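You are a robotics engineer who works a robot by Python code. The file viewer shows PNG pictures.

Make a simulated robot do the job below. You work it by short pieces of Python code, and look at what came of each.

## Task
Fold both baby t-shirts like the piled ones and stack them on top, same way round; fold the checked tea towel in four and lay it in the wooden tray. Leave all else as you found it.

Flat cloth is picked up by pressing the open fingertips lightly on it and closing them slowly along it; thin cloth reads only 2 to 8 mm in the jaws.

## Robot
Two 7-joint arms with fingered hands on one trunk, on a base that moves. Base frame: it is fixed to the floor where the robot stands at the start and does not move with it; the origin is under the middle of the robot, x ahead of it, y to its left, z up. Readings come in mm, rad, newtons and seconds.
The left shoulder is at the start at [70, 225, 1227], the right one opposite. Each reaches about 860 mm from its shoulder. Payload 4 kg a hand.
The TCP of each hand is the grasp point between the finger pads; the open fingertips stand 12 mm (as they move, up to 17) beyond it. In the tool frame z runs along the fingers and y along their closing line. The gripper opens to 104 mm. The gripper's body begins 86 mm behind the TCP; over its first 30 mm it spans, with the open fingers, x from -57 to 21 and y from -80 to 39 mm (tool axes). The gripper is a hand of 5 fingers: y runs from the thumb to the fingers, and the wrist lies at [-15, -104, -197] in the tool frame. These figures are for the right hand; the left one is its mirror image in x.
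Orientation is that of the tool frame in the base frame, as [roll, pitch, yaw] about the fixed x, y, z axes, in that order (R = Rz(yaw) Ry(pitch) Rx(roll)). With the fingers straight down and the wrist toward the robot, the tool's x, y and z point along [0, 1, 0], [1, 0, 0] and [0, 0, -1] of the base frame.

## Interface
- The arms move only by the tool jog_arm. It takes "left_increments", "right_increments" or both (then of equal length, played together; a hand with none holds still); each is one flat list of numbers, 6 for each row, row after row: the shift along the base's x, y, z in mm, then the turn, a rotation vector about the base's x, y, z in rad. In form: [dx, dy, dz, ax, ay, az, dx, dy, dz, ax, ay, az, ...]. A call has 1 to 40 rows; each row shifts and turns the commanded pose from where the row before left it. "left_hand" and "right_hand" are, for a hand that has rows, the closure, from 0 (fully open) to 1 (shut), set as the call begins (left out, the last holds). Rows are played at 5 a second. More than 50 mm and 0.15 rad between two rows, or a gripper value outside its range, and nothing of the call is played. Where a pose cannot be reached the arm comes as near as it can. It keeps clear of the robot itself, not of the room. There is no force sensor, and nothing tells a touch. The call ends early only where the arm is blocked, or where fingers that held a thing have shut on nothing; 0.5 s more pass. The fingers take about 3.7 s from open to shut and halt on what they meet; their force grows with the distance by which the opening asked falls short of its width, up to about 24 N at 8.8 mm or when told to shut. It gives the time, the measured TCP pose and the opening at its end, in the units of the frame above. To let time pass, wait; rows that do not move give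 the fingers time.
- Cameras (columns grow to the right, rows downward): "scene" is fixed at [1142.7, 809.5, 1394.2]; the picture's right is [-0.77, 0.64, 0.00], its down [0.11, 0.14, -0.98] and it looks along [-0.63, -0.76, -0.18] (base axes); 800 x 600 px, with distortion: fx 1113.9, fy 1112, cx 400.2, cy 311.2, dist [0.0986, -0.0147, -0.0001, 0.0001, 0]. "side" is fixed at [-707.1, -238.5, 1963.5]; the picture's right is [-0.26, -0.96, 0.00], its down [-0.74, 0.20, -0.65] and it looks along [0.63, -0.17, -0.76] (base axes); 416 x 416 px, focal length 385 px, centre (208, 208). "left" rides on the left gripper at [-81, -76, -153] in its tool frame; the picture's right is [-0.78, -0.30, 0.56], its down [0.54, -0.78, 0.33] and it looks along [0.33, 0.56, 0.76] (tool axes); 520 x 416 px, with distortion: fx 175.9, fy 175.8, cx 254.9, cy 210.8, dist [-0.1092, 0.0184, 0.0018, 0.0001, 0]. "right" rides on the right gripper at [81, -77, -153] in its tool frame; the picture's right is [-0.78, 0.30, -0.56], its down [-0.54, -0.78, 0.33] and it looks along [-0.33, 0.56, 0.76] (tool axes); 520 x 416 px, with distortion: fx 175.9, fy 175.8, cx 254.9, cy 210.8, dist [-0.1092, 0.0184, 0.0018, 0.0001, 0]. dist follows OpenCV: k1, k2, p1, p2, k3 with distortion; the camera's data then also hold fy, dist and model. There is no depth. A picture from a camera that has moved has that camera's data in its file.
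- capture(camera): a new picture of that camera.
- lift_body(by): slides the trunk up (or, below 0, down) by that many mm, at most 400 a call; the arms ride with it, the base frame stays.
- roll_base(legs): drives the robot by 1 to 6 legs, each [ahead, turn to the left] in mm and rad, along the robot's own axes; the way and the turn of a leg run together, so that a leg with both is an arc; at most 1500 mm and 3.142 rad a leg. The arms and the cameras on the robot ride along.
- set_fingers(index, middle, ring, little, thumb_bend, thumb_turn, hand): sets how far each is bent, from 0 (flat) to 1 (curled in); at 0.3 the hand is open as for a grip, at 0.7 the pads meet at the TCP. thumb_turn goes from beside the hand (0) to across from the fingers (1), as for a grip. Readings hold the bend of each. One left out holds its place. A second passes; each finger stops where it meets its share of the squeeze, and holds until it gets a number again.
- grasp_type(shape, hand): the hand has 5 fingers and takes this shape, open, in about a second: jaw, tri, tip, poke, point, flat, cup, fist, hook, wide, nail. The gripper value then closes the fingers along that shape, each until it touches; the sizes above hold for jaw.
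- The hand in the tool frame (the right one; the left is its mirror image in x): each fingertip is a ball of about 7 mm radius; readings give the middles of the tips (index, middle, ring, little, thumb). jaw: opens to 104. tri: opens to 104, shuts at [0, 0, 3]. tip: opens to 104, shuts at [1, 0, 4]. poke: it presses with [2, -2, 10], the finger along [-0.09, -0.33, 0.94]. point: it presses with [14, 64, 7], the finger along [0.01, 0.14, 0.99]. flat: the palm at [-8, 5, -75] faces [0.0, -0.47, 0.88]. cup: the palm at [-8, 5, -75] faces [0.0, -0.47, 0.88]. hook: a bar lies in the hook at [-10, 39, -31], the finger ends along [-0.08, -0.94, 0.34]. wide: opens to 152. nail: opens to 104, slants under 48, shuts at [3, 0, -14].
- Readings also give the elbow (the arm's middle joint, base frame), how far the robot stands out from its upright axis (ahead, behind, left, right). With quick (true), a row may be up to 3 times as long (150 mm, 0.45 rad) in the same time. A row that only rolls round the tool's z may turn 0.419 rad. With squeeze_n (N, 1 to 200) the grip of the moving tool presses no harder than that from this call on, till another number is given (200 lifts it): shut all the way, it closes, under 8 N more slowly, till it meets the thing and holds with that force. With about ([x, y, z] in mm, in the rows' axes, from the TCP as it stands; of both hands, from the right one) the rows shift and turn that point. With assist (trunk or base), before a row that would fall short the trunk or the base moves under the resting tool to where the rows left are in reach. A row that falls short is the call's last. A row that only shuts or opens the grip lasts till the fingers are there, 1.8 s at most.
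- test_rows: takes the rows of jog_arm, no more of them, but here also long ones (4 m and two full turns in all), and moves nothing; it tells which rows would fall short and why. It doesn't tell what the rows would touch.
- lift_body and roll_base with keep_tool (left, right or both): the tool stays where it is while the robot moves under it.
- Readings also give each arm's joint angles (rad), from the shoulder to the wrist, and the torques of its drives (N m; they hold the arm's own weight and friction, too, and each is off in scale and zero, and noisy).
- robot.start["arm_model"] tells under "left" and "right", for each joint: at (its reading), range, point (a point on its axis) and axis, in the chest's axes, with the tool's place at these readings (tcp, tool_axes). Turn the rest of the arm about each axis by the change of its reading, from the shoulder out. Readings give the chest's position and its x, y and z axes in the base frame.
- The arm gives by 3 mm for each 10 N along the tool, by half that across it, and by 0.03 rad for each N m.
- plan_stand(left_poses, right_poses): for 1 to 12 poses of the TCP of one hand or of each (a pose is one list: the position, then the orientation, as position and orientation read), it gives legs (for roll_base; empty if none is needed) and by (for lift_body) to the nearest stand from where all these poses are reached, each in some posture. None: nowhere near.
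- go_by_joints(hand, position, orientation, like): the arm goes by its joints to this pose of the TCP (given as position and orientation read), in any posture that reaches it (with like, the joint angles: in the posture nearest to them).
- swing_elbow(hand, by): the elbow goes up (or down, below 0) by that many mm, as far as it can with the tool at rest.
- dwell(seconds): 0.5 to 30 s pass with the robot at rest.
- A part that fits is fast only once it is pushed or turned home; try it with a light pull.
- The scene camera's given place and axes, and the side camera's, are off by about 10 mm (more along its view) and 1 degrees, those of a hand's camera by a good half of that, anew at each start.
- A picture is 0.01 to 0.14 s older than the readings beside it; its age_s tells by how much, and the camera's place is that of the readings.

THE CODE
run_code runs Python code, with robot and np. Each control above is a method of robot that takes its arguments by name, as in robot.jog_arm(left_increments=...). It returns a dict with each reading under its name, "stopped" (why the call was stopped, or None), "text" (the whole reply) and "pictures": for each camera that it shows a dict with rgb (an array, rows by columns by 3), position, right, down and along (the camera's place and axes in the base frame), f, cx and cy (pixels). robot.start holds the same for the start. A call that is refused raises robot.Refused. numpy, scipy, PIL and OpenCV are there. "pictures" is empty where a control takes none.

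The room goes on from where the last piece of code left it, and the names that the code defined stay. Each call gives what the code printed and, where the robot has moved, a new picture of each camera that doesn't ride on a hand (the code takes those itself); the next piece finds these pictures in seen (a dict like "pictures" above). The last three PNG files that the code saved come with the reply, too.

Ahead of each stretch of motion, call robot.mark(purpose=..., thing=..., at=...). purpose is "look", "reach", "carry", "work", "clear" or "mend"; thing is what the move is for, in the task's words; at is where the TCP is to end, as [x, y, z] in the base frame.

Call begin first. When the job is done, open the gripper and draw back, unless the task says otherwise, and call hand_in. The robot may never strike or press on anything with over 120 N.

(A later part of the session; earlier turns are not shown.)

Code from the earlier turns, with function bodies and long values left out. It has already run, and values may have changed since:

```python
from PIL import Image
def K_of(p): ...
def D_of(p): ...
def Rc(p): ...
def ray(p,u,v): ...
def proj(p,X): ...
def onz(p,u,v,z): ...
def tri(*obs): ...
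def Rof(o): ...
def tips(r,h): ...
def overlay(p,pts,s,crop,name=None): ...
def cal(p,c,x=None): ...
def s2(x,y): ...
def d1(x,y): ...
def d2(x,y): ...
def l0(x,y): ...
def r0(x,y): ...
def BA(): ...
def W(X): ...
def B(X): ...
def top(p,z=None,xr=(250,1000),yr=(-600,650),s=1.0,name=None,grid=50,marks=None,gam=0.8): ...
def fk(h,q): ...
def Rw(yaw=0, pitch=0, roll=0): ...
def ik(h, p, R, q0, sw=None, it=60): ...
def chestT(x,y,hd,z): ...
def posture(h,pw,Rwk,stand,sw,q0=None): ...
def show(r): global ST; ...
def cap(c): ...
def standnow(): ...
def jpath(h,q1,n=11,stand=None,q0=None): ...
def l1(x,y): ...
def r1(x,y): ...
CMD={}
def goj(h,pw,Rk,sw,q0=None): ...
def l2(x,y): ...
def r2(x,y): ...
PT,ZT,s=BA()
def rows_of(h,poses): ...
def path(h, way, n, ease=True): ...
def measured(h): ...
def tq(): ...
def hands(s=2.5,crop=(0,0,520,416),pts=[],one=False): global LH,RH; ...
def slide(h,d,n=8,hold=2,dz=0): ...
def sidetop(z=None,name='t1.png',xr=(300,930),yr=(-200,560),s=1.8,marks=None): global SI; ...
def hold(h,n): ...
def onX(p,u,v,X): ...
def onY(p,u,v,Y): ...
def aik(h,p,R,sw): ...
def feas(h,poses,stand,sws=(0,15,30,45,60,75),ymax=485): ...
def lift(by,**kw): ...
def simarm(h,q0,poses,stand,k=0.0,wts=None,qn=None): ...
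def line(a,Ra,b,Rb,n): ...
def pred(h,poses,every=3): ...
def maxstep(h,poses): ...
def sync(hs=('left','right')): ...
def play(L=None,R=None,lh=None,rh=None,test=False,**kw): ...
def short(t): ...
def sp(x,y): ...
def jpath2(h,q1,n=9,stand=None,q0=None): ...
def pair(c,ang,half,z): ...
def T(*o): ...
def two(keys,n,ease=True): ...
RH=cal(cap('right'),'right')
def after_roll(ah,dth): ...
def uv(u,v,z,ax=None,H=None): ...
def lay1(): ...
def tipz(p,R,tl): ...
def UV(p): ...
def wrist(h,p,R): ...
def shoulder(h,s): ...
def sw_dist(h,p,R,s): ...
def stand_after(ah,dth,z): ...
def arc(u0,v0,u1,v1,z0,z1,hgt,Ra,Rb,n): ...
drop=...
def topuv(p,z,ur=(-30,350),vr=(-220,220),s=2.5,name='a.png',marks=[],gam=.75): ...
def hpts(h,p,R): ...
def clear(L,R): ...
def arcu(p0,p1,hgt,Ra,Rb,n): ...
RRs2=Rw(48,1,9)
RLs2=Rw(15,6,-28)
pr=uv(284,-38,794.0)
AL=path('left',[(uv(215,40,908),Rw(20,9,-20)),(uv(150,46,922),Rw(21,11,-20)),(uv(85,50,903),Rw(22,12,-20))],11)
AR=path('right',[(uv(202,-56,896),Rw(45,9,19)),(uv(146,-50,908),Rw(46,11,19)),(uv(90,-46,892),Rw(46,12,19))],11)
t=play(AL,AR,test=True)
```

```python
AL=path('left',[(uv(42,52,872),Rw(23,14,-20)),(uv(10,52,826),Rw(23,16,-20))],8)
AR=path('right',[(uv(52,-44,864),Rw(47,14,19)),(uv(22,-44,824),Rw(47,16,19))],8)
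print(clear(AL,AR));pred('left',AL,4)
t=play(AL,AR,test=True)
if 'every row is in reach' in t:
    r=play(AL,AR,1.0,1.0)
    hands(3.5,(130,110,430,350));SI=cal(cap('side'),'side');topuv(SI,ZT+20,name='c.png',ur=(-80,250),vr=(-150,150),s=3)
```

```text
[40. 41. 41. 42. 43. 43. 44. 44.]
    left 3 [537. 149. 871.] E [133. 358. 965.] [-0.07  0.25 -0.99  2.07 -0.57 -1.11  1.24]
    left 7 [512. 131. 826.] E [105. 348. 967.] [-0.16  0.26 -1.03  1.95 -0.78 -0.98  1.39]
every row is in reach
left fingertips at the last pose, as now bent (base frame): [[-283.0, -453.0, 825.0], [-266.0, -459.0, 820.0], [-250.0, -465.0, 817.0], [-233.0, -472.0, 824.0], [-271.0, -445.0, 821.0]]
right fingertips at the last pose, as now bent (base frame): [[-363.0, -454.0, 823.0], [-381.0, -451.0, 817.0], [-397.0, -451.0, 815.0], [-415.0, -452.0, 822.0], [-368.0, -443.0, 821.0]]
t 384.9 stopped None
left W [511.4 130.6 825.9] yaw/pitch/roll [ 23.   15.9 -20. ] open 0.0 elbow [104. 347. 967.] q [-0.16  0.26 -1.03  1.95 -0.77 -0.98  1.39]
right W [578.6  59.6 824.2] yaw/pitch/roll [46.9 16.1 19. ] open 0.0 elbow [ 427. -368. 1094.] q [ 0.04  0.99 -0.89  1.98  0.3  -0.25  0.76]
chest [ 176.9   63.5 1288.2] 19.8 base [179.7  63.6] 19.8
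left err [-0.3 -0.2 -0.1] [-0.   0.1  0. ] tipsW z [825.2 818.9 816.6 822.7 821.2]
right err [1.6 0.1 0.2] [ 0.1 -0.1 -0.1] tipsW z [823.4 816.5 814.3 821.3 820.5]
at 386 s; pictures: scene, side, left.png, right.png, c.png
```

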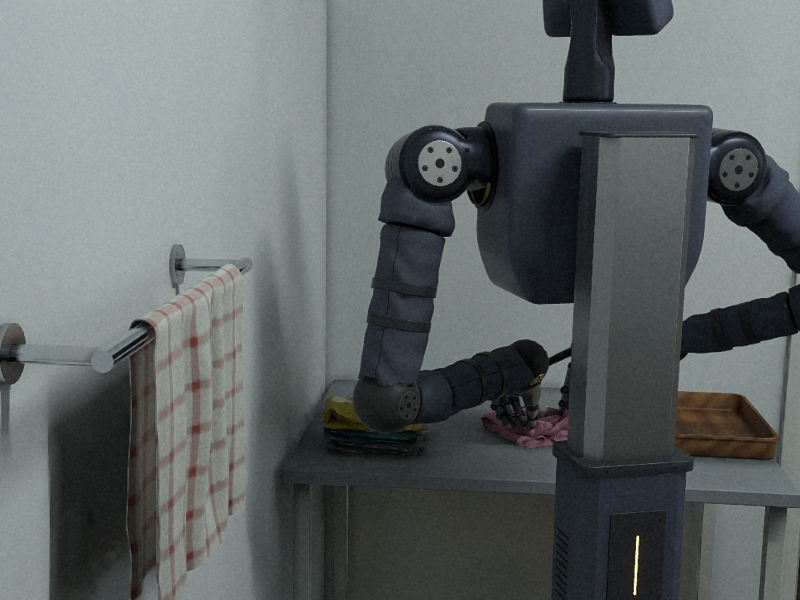

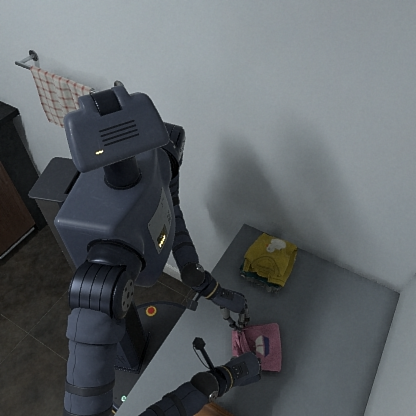

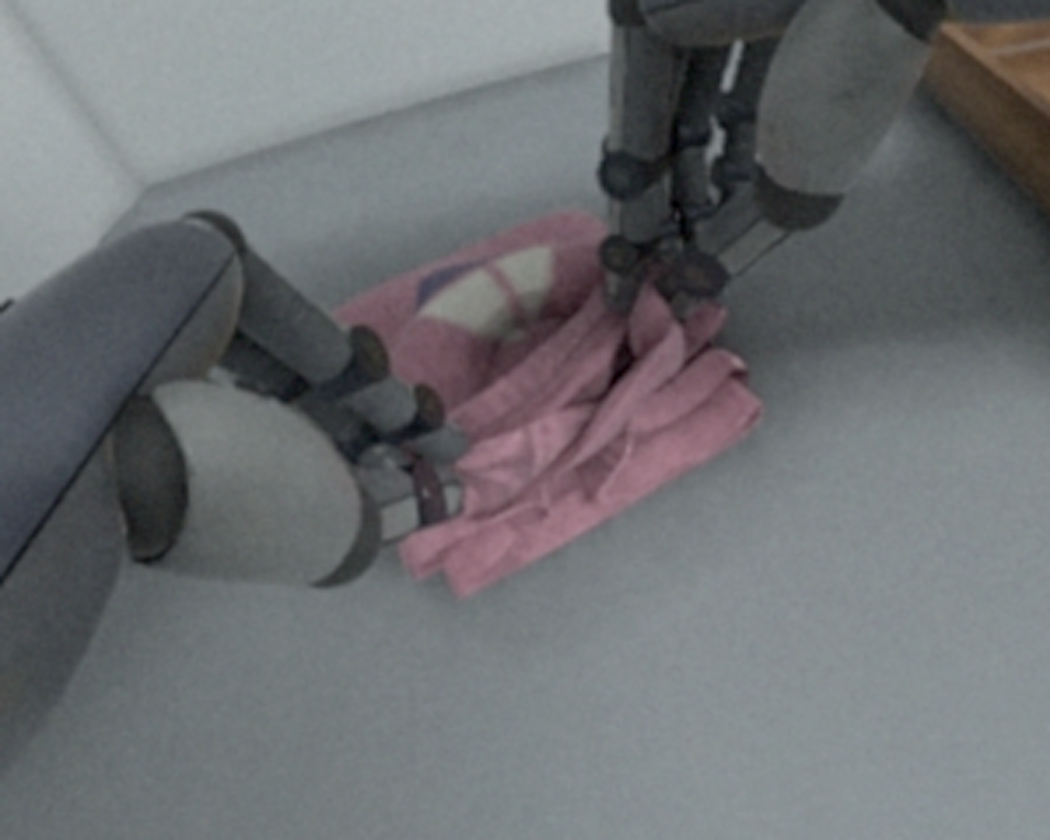

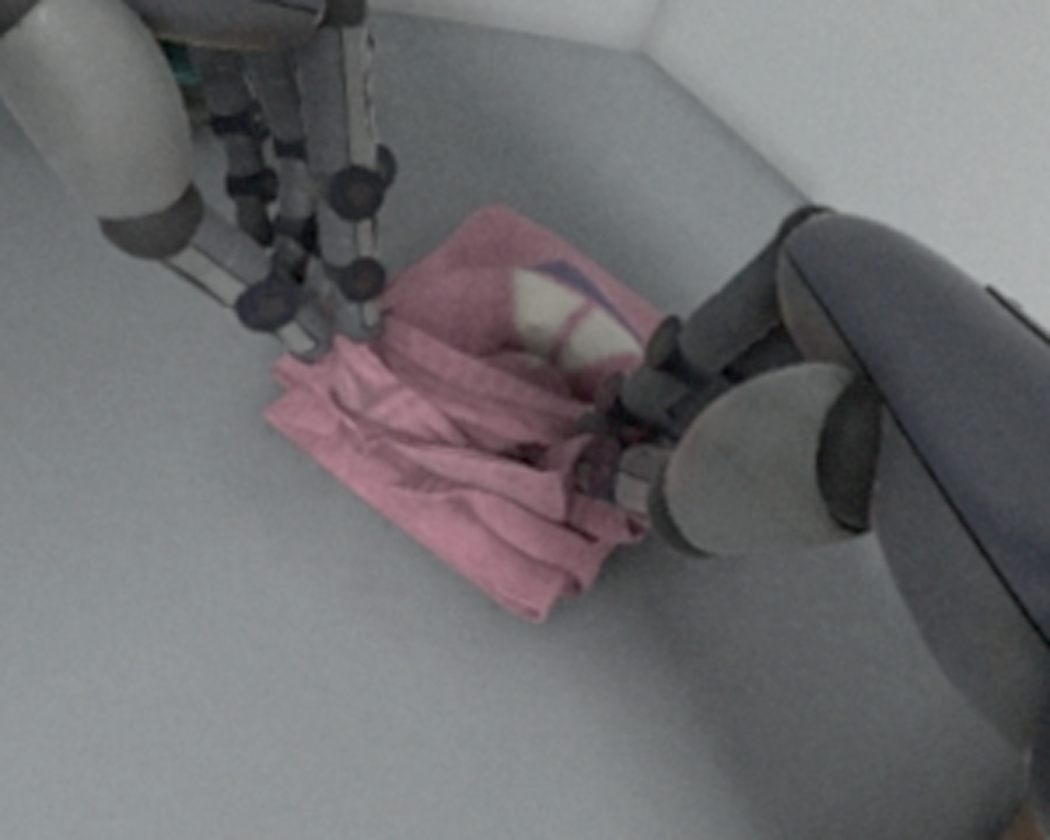

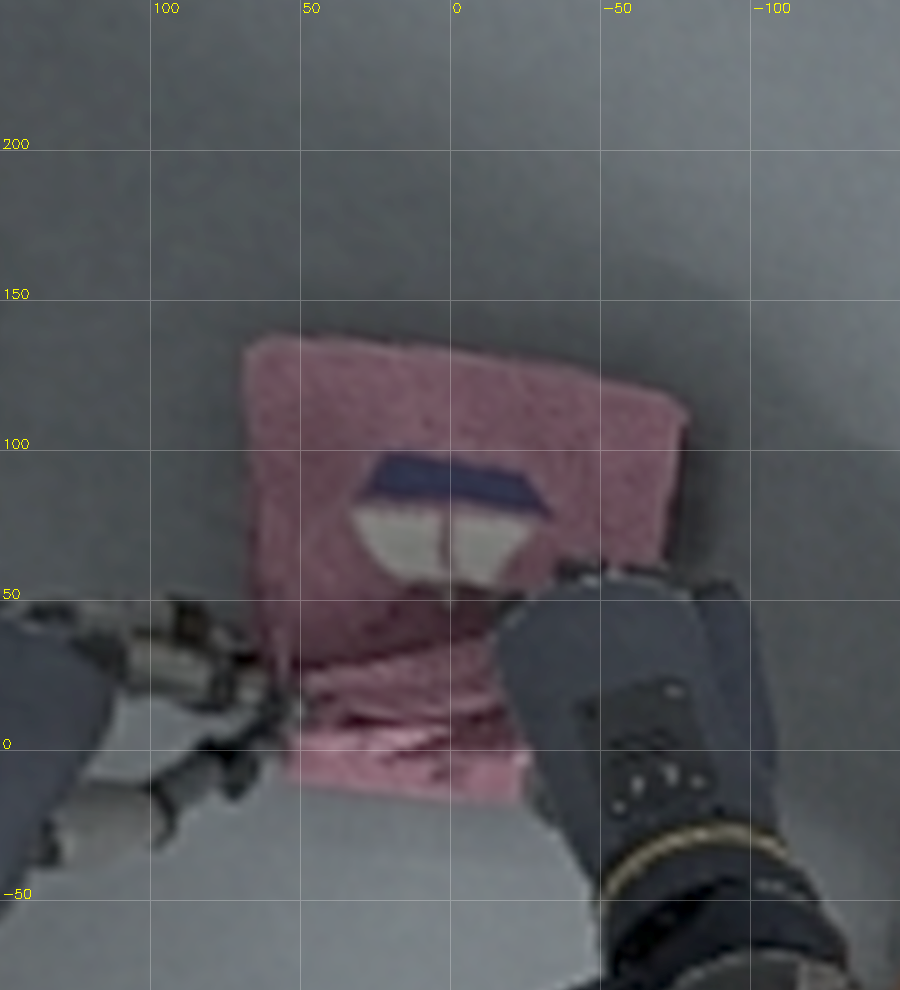

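```python
AL=path('left',[(uv(9,52,819),Rw(24,13,-20),2),(uv(-6,51,819),Rw(26,2,-18),7),(uv(-34,48,818),Rw(27,0,-18),11),(uv(-36,54,868),Rw(24,4,-19),15)],15,ease=False)
AR=path('right',[(uv(22,-44,818),Rw(46,13,19),2),(uv(8,-40,818),Rw(44,2,18),7),(uv(-30,-36,817),Rw(43,0,18),11),(uv(-32,-46,868),Rw(44,4,19),15)],15,ease=False)
print(clear(AL,AR));pred('left',AL,4);pred('right',AR,4)
t=play(AL,AR,test=True)
if 'every row is in reach' in t:
    robot.mark(purpose='clear',thing='pink baby t-shirt',at=B(AL[-1][0]).tolist())
    r=play(AL,AR,0.66,0.66)
    hands(3.5,(130,90,430,330));SI=cal(cap('side'),'side');topuv(SI,ZT+20,name='c.png',ur=(-80,250),vr=(-150,150),s=3)
```

```text
[ 40.  37.  31.  24.  17.  11.   4.  -1.  -6. -10. -10.  -2.   6.  14.  23.]
    left 3 [508. 128. 819.] E [114. 339. 964.] [-0.14  0.22 -1.    1.95 -0.63 -1.08  1.32]
    left 7 [494. 116. 819.] E [119. 323. 962.] [-0.15  0.17 -1.    1.98 -0.53 -1.21  1.26]
    left 11 [476. 102. 822.] E [106. 316. 964.] [-0.19  0.16 -1.03  2.   -0.58 -1.23  1.28]
    left 14 [473. 106. 868.] E [104. 323. 965.] [-0.19  0.19 -1.05  2.14 -0.59 -1.29  1.2 ]
    right 3 [574.  59. 818.] E [ 442. -362. 1094.] [ 0.12  0.98 -0.95  2.01  0.39 -0.42  0.77]
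    right 7 [556.  51. 818.] E [ 445. -361. 1096.] [ 0.14  0.98 -0.97  2.07  0.43 -0.59  0.8 ]
    right 11 [530.  33. 821.] E [ 430. -379. 1108.] [ 0.04  1.04 -0.93  2.14  0.34 -0.58  0.87]
    right 14 [534.  27. 868.] E [ 435. -397. 1141.] [ 0.03  1.15 -0.88  2.26  0.37 -0.55  0.91]
every row is in reach
left fingertips at the last pose, as now bent (base frame): [[-272.0, -408.0, 866.0], [-255.0, -413.0, 861.0], [-239.0, -418.0, 859.0], [-222.0, -426.0, 866.0], [-261.0, -400.0, 865.0]]
right fingertips at the last pose, as now bent (base frame): [[-356.0, -401.0, 866.0], [-373.0, -396.0, 861.0], [-389.0, -394.0, 858.0], [-408.0, -395.0, 866.0], [-360.0, -389.0, 866.0]]
t 390.6 stopped None
left W [472.7 106.4 868.2] yaw/pitch/roll [ 23.8   3.9 -19.2] open 36.5 elbow [105. 326. 965.] q [-0.18  0.19 -1.05  2.14 -0.57 -1.29  1.21]
right W [535.3  26.7 868.4] yaw/pitch/roll [44.   4.  18.9] open 37.0 elbow [ 438. -396. 1143.] q [ 0.05  1.16 -0.9   2.26  0.36 -0.55  0.92]
chest [ 176.6   63.4 1288.3] 19.8 base [179.7  63.6] 19.8
left err [-0.3  0.5  0.2] [-0.2  0.  -0.2] tipsW z [868.1 863.  860.7 867.6 863.4]
right err [1.2 0.1 0.4] [-0.1 -0.1  0. ] tipsW z [867.7 863.  860.9 867.3 863.5]
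at 391 s; pictures: scene, side, left.png, right.png, c.png
```

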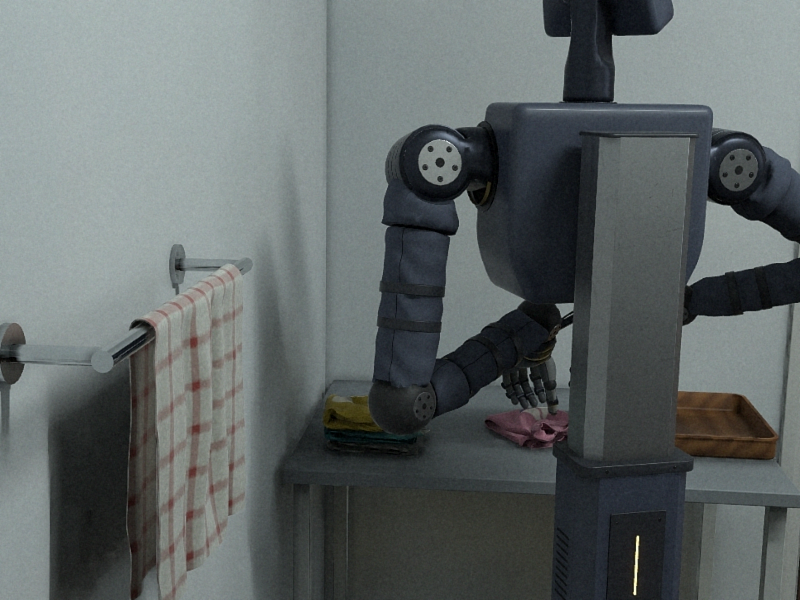

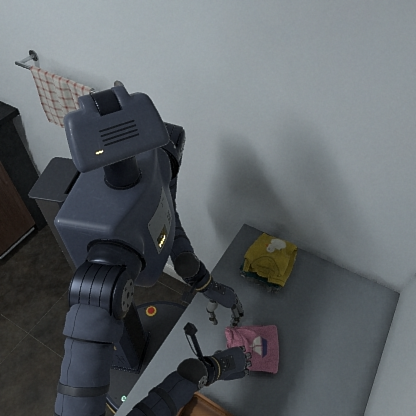

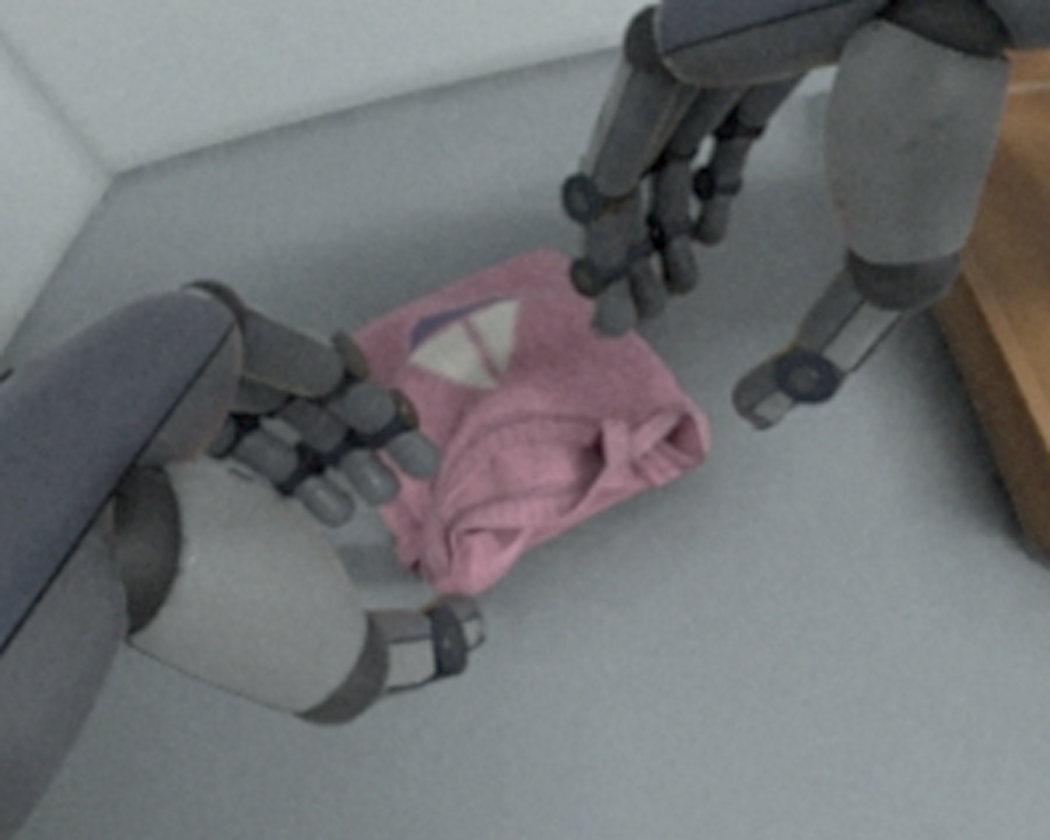

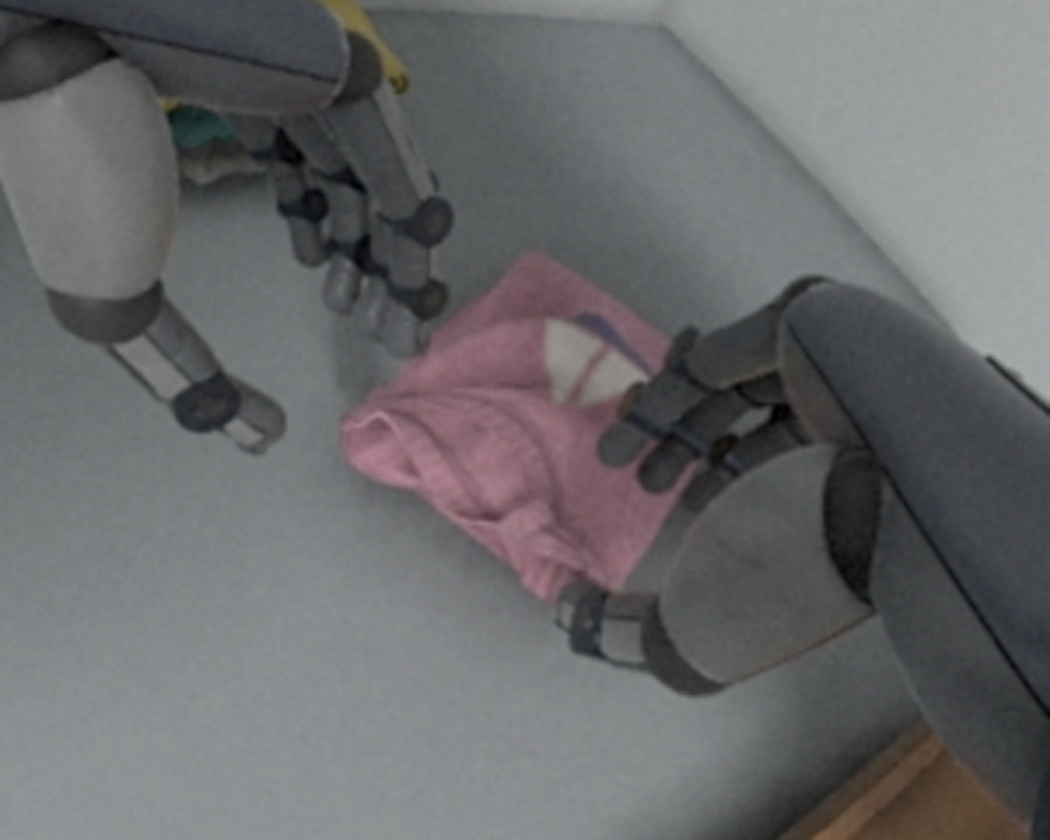

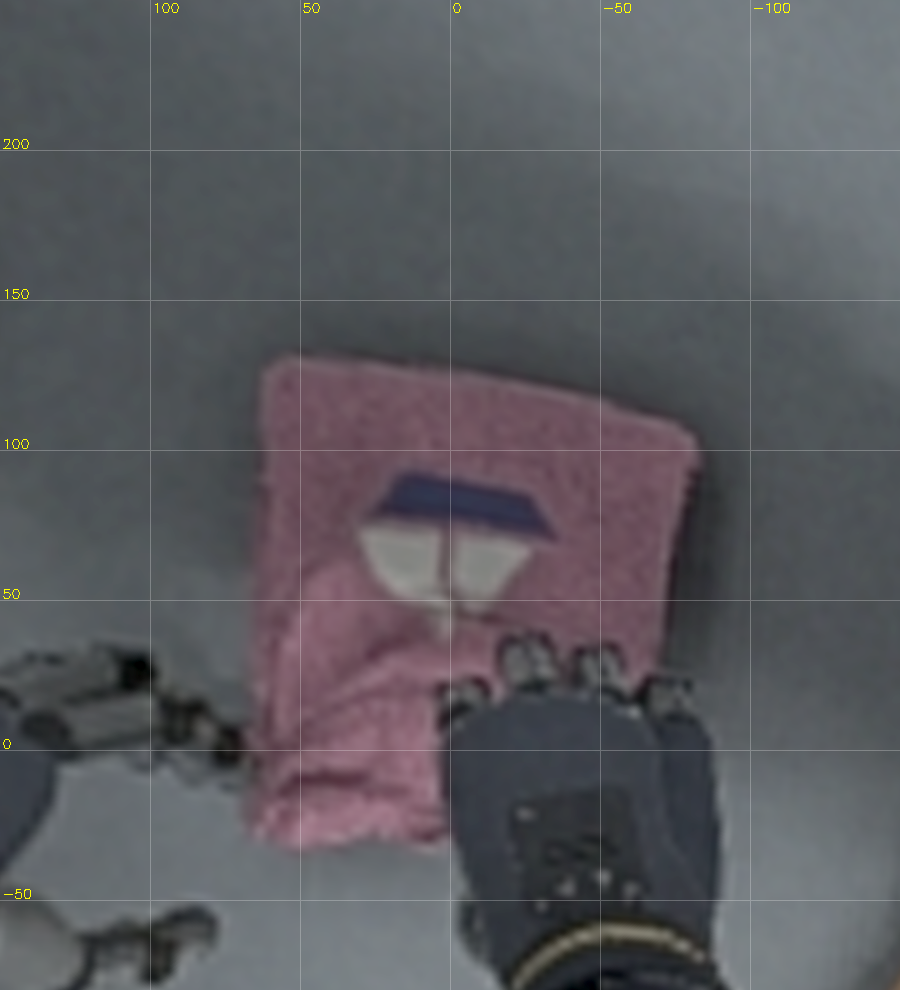

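```python
overlay(LH,[],9,(220,150,345,275),'a.png');overlay(RH,[],9,(170,150,295,275),'b.png')
SC=cal(cap('scene'),'scene');c=overlay(SC,[],12,(475,395,575,455))
a=topuv(RH,ZT+25,name=None,vr=(-110,90),ur=(-70,160),s=3);b=topuv(LH,ZT+25,name=None,vr=(-110,90),ur=(-70,160),s=3);Image.fromarray(np.vstack([np.hstack([b,a]),c])).save('c.png')
```

```text
at 391 s; pictures: a.png, b.png, c.png
```

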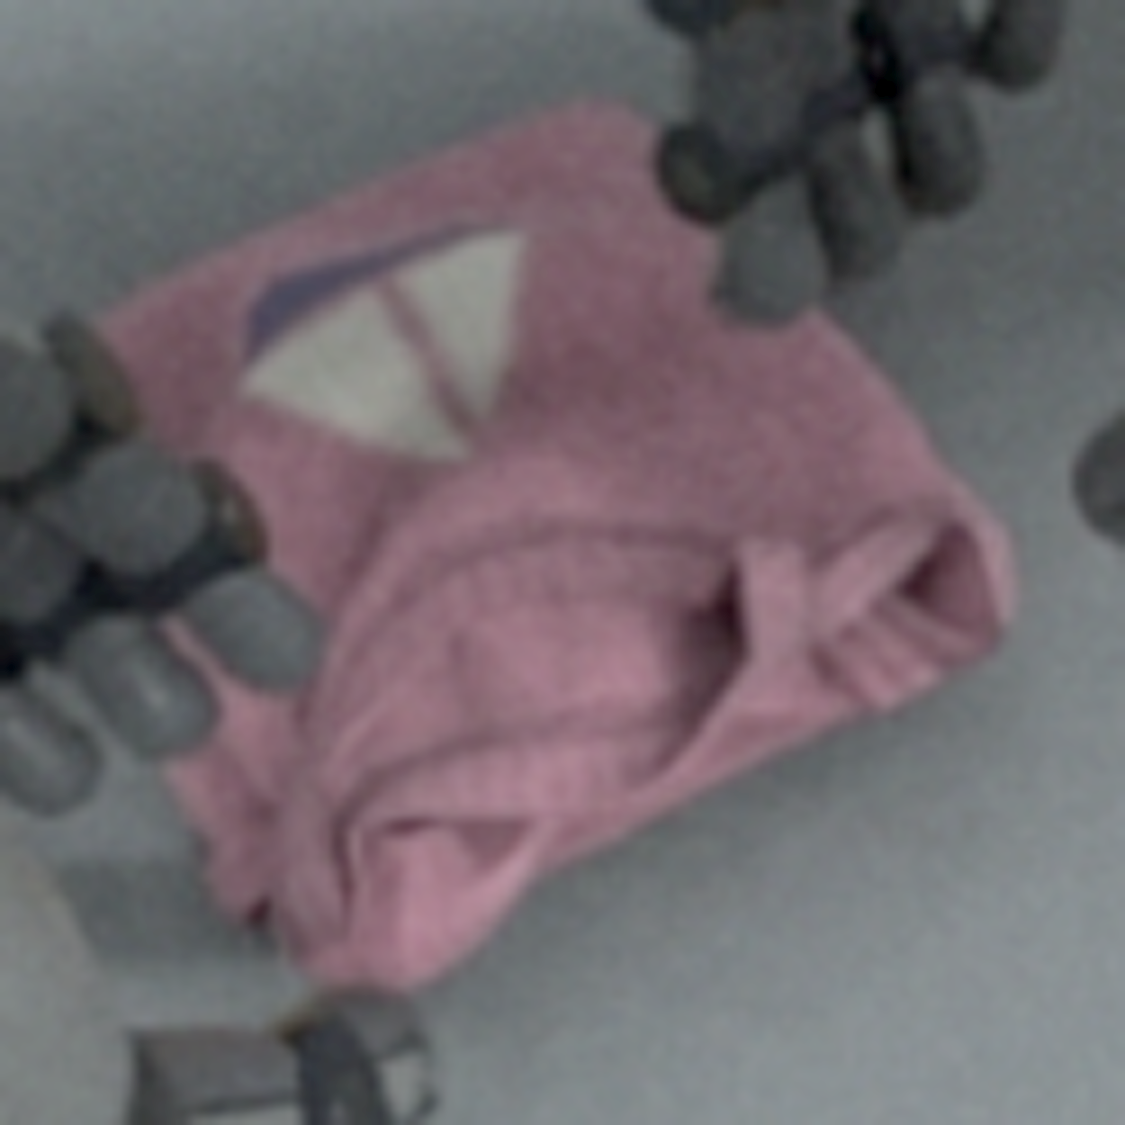

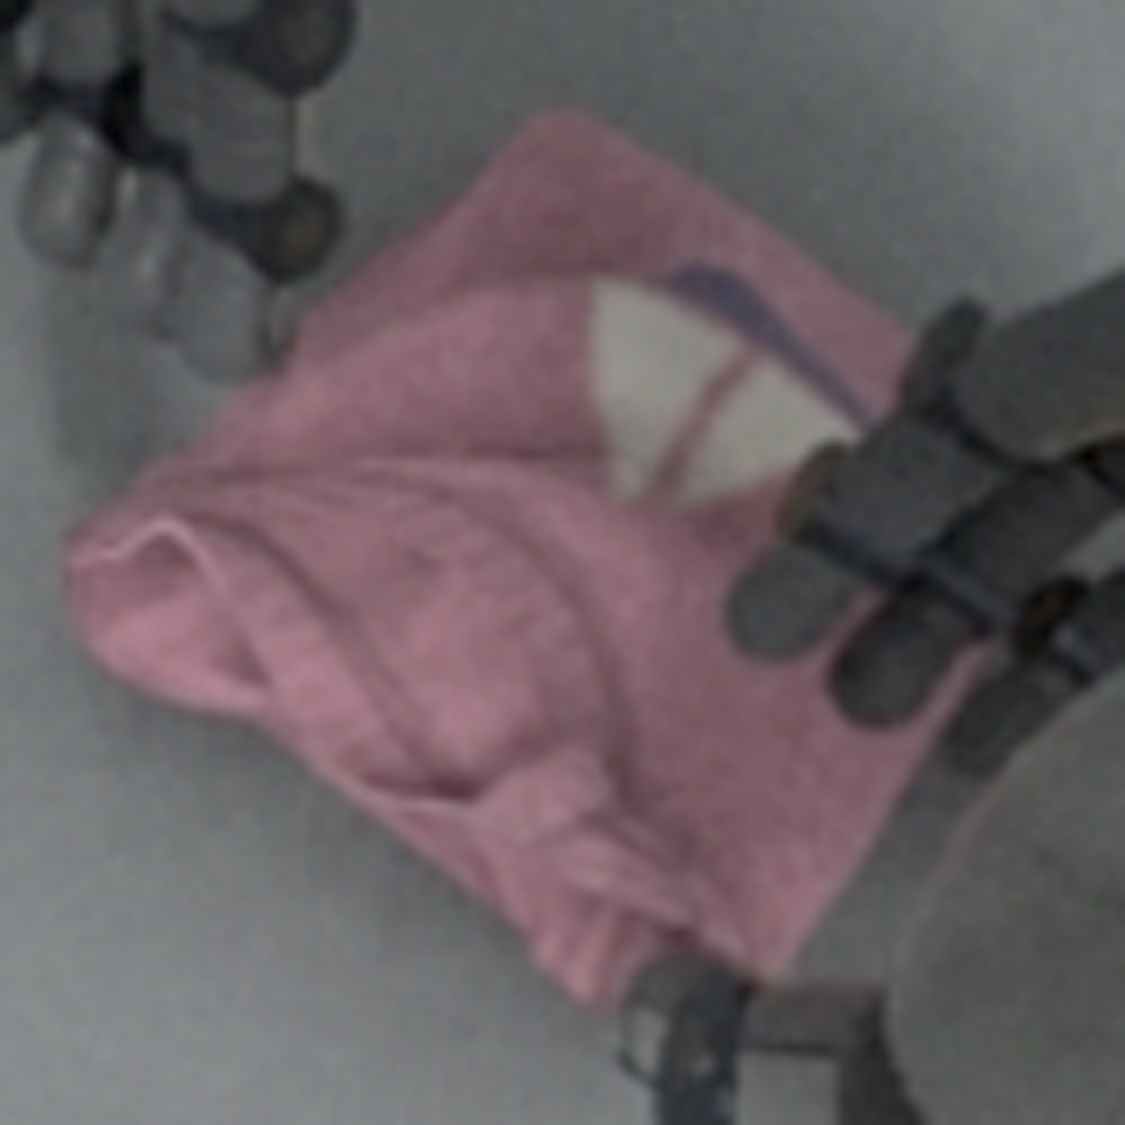

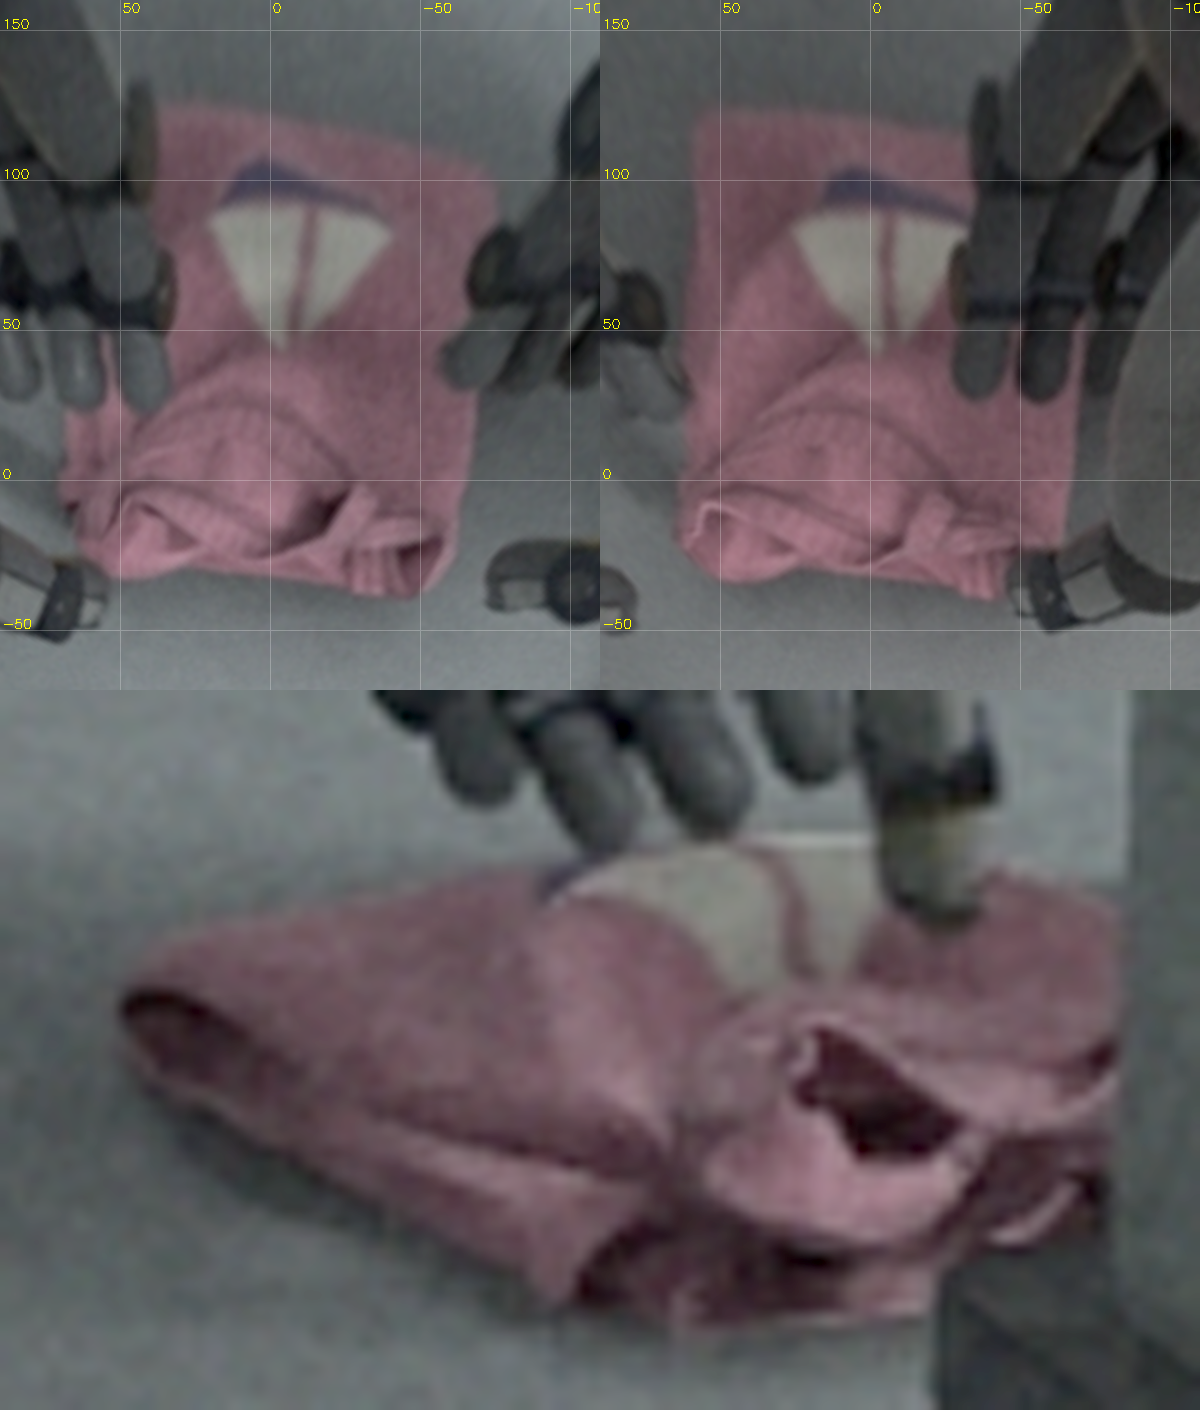

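```python
ang=26
RLt=Rw(ang-12,6,-20);RRt=Rw(ang+12,6,20)
pl=uv(123,34,798.5);pr=uv(108,-54,798.5);print(pl,pr)
AL=path('left',[(uv(50,46,880),Rw(19,6,-20)),(pl+[-8,-4,62],RLt),(pl+[0,0,45],RLt)],10)
AR=path('right',[(uv(40,-52,880),Rw(41,6,20)),(pr+[-8,-4,62],RRt),(pr+[0,0,45],RRt)],10)
c=clear(AL,AR);print(c);pred('left',AL,4)
t=play(AL,AR,test=True)
if 'every row is in reach' in t and c.min()>10:
    robot.mark(purpose='reach',thing='pink baby t-shirt',at=B(pl).tolist())
    r=play(AL,AR,0.6,0.6)
    hands(3.5,(130,130,430,370),drop('left',800)+drop('right',800))
    a=topuv(RH,ZT+18,name=None,vr=(-110,90),ur=(-70,160),s=3,marks=[UV(x) for h in ('left','right') for x in W(tips(ST,h))]);b=topuv(LH,ZT+18,name=None,vr=(-110,90),ur=(-70,160),s=3,marks=[UV(x) for h in ('left','right') for x in W(tips(ST,h))]);Image.fromarray(np.hstack([b,a])).save('c.png')
```

```text
[614.304 181.447 798.5  ] [652.913 100.959 798.5  ]
[25. 27. 30. 32. 33. 31. 29. 28. 28. 28.]
    left 3 [529. 139. 880.] E [150. 353. 963.] [-0.03  0.22 -0.95  2.12 -0.35 -1.25  1.11]
    left 7 [602. 175. 864.] E [206. 388. 973.] [ 0.17  0.26 -0.87  1.92 -0.07 -1.09  0.99]
    left 9 [614. 181. 844.] E [211. 390. 974.] [ 0.19  0.26 -0.86  1.84 -0.04 -1.01  0.98]
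every row is in reach
left fingertips at the last pose, as now bent (base frame): [[-330.0, -578.0, 845.0], [-316.0, -587.0, 839.0], [-302.0, -596.0, 837.0], [-287.0, -608.0, 843.0], [-298.0, -538.0, 838.0]]
right fingertips at the last pose, as now bent (base frame): [[-392.0, -557.0, 845.0], [-408.0, -555.0, 839.0], [-425.0, -553.0, 837.0], [-444.0, -553.0, 843.0], [-391.0, -506.0, 838.0]]
t 393.4 stopped None
left W [614.5 181.9 844.1] yaw/pitch/roll [ 14.1   6.2 -20. ] open 41.4 elbow [209. 387. 973.] q [ 0.18  0.26 -0.85  1.84 -0.05 -1.01  0.97]
right W [654.2 101.  843.4] yaw/pitch/roll [38.1  5.8 20. ] open 41.4 elbow [ 488. -317. 1080.] q [ 0.38  0.86 -0.98  1.88  0.58 -0.6   0.77]
chest [ 176.9   63.4 1288.2] 19.8 base [179.7  63.6] 19.8
left err [0.2 0.5 0.6] [ 0.  -0.2  0.1] tipsW z [845.3 839.6 837.4 843.7 838.4]
right err [ 1.3  0.1 -0.1] [-0.1  0.2  0.1] tipsW z [844.2 839.1 837.  843.1 837.4]
at 393 s; pictures: scene, side, left.png, right.png, c.png
```

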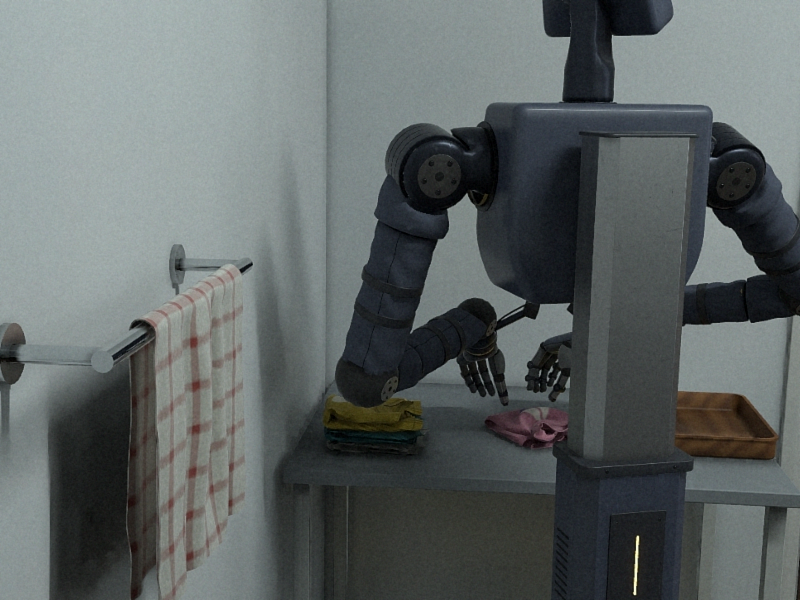

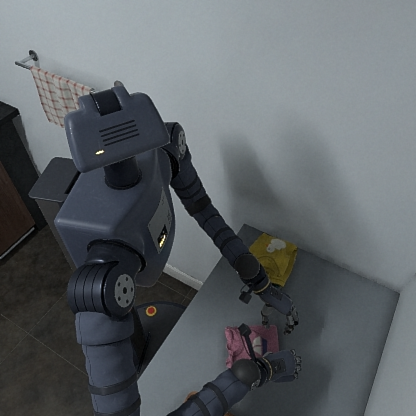

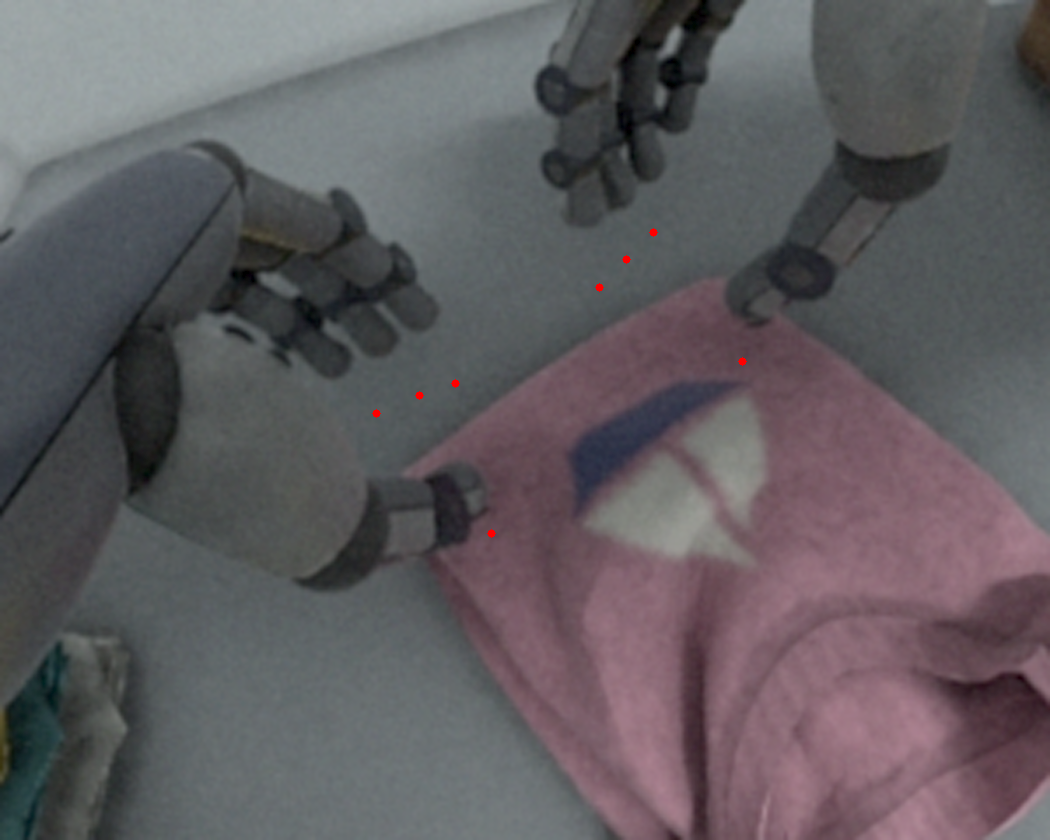

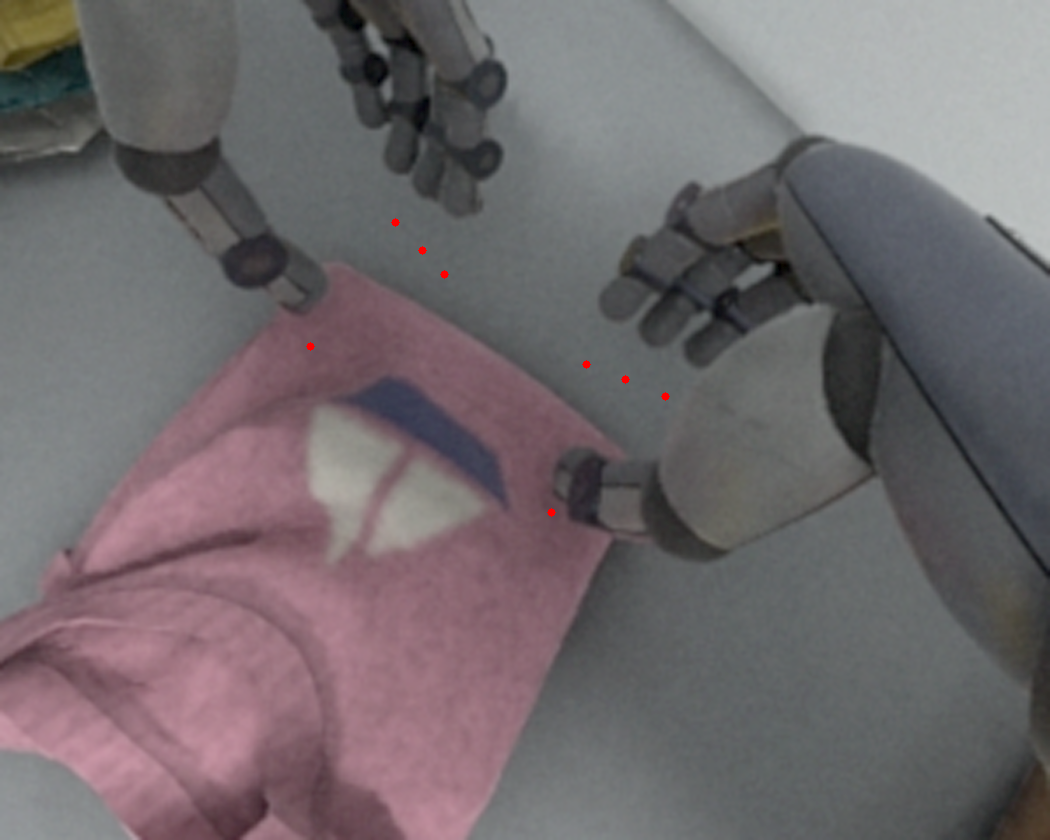

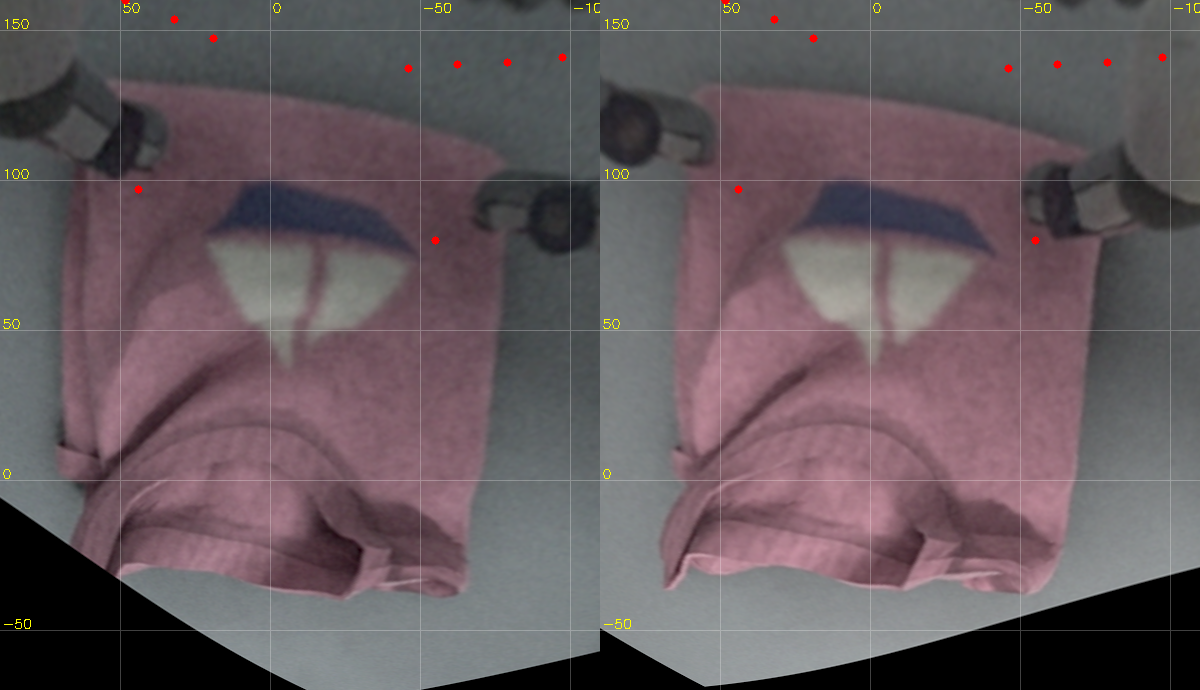

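```python
pl=uv(127,34,798.0);pr=uv(112,-55,798.0)
r=play(path('left',[(pl,RLt)],5),path('right',[(pr,RRt)],5),0.6,0.6)
r=play(slide('left',-19,8,3),slide('right',-19,8,3),1.0,1.0)
cen=(CMD['left'][0]+CMD['right'][0])/2;dd=CMD['left'][0]-CMD['right'][0];print(cen,np.linalg.norm(dd),np.degrees(np.arctan2(dd[1],dd[0]))-90)
hands(3.5,(130,130,430,370))
```

```text
t 394.8 stopped None
left W [616.9 183.5 801.1] yaw/pitch/roll [ 14.1   6.3 -20.1] open 41.6 elbow [207. 384. 972.] q [ 0.17  0.25 -0.87  1.7  -0.08 -0.87  1.  ]
right W [657.6 102.3 801. ] yaw/pitch/roll [38.1  5.9 20.1] open 41.8 elbow [ 484. -303. 1065.] q [ 0.36  0.8  -1.01  1.74  0.57 -0.5   0.72]
chest [ 175.    63.1 1288.5] 19.8 base [179.6  63.7] 19.8
left err [-0.6 -0.2  3.1] [-0.1 -0.3  0.1] tipsW z [802.4 796.6 794.4 800.6 795.9]
right err [ 0.8 -0.1  3. ] [0.  0.1 0.1] tipsW z [801.8 796.7 794.6 800.7 795.1]
t 397.6 stopped None
left W [600.7 178.8 800.9] yaw/pitch/roll [ 14.2   6.4 -20.2] open 0.0 elbow [191. 383. 970.] q [ 0.12  0.26 -0.87  1.75 -0.12 -0.88  1.01]
right W [643.1  91.9 800.4] yaw/pitch/roll [38.1  6.1 20.2] open 0.0 elbow [ 472. -316. 1066.] q [ 0.3   0.83 -0.98  1.79  0.52 -0.49  0.75]
chest [ 176.2   63.4 1288.3] 19.8 base [179.7  63.6] 19.8
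left err [ 1.6 -0.3  2.9] [-0.1 -0.4  0.2] tipsW z [800.1 792.1 791.3 797.6 797.2]
right err [1.3 1.1 2.4] [0.2 0.  0.1] tipsW z [798.1 791.8 790.  798.3 796.5]
[620.458 134.959 798.   ] 98.15575931317646 25.75477972546713
at 398 s; pictures: scene, side, left.png, right.png
```

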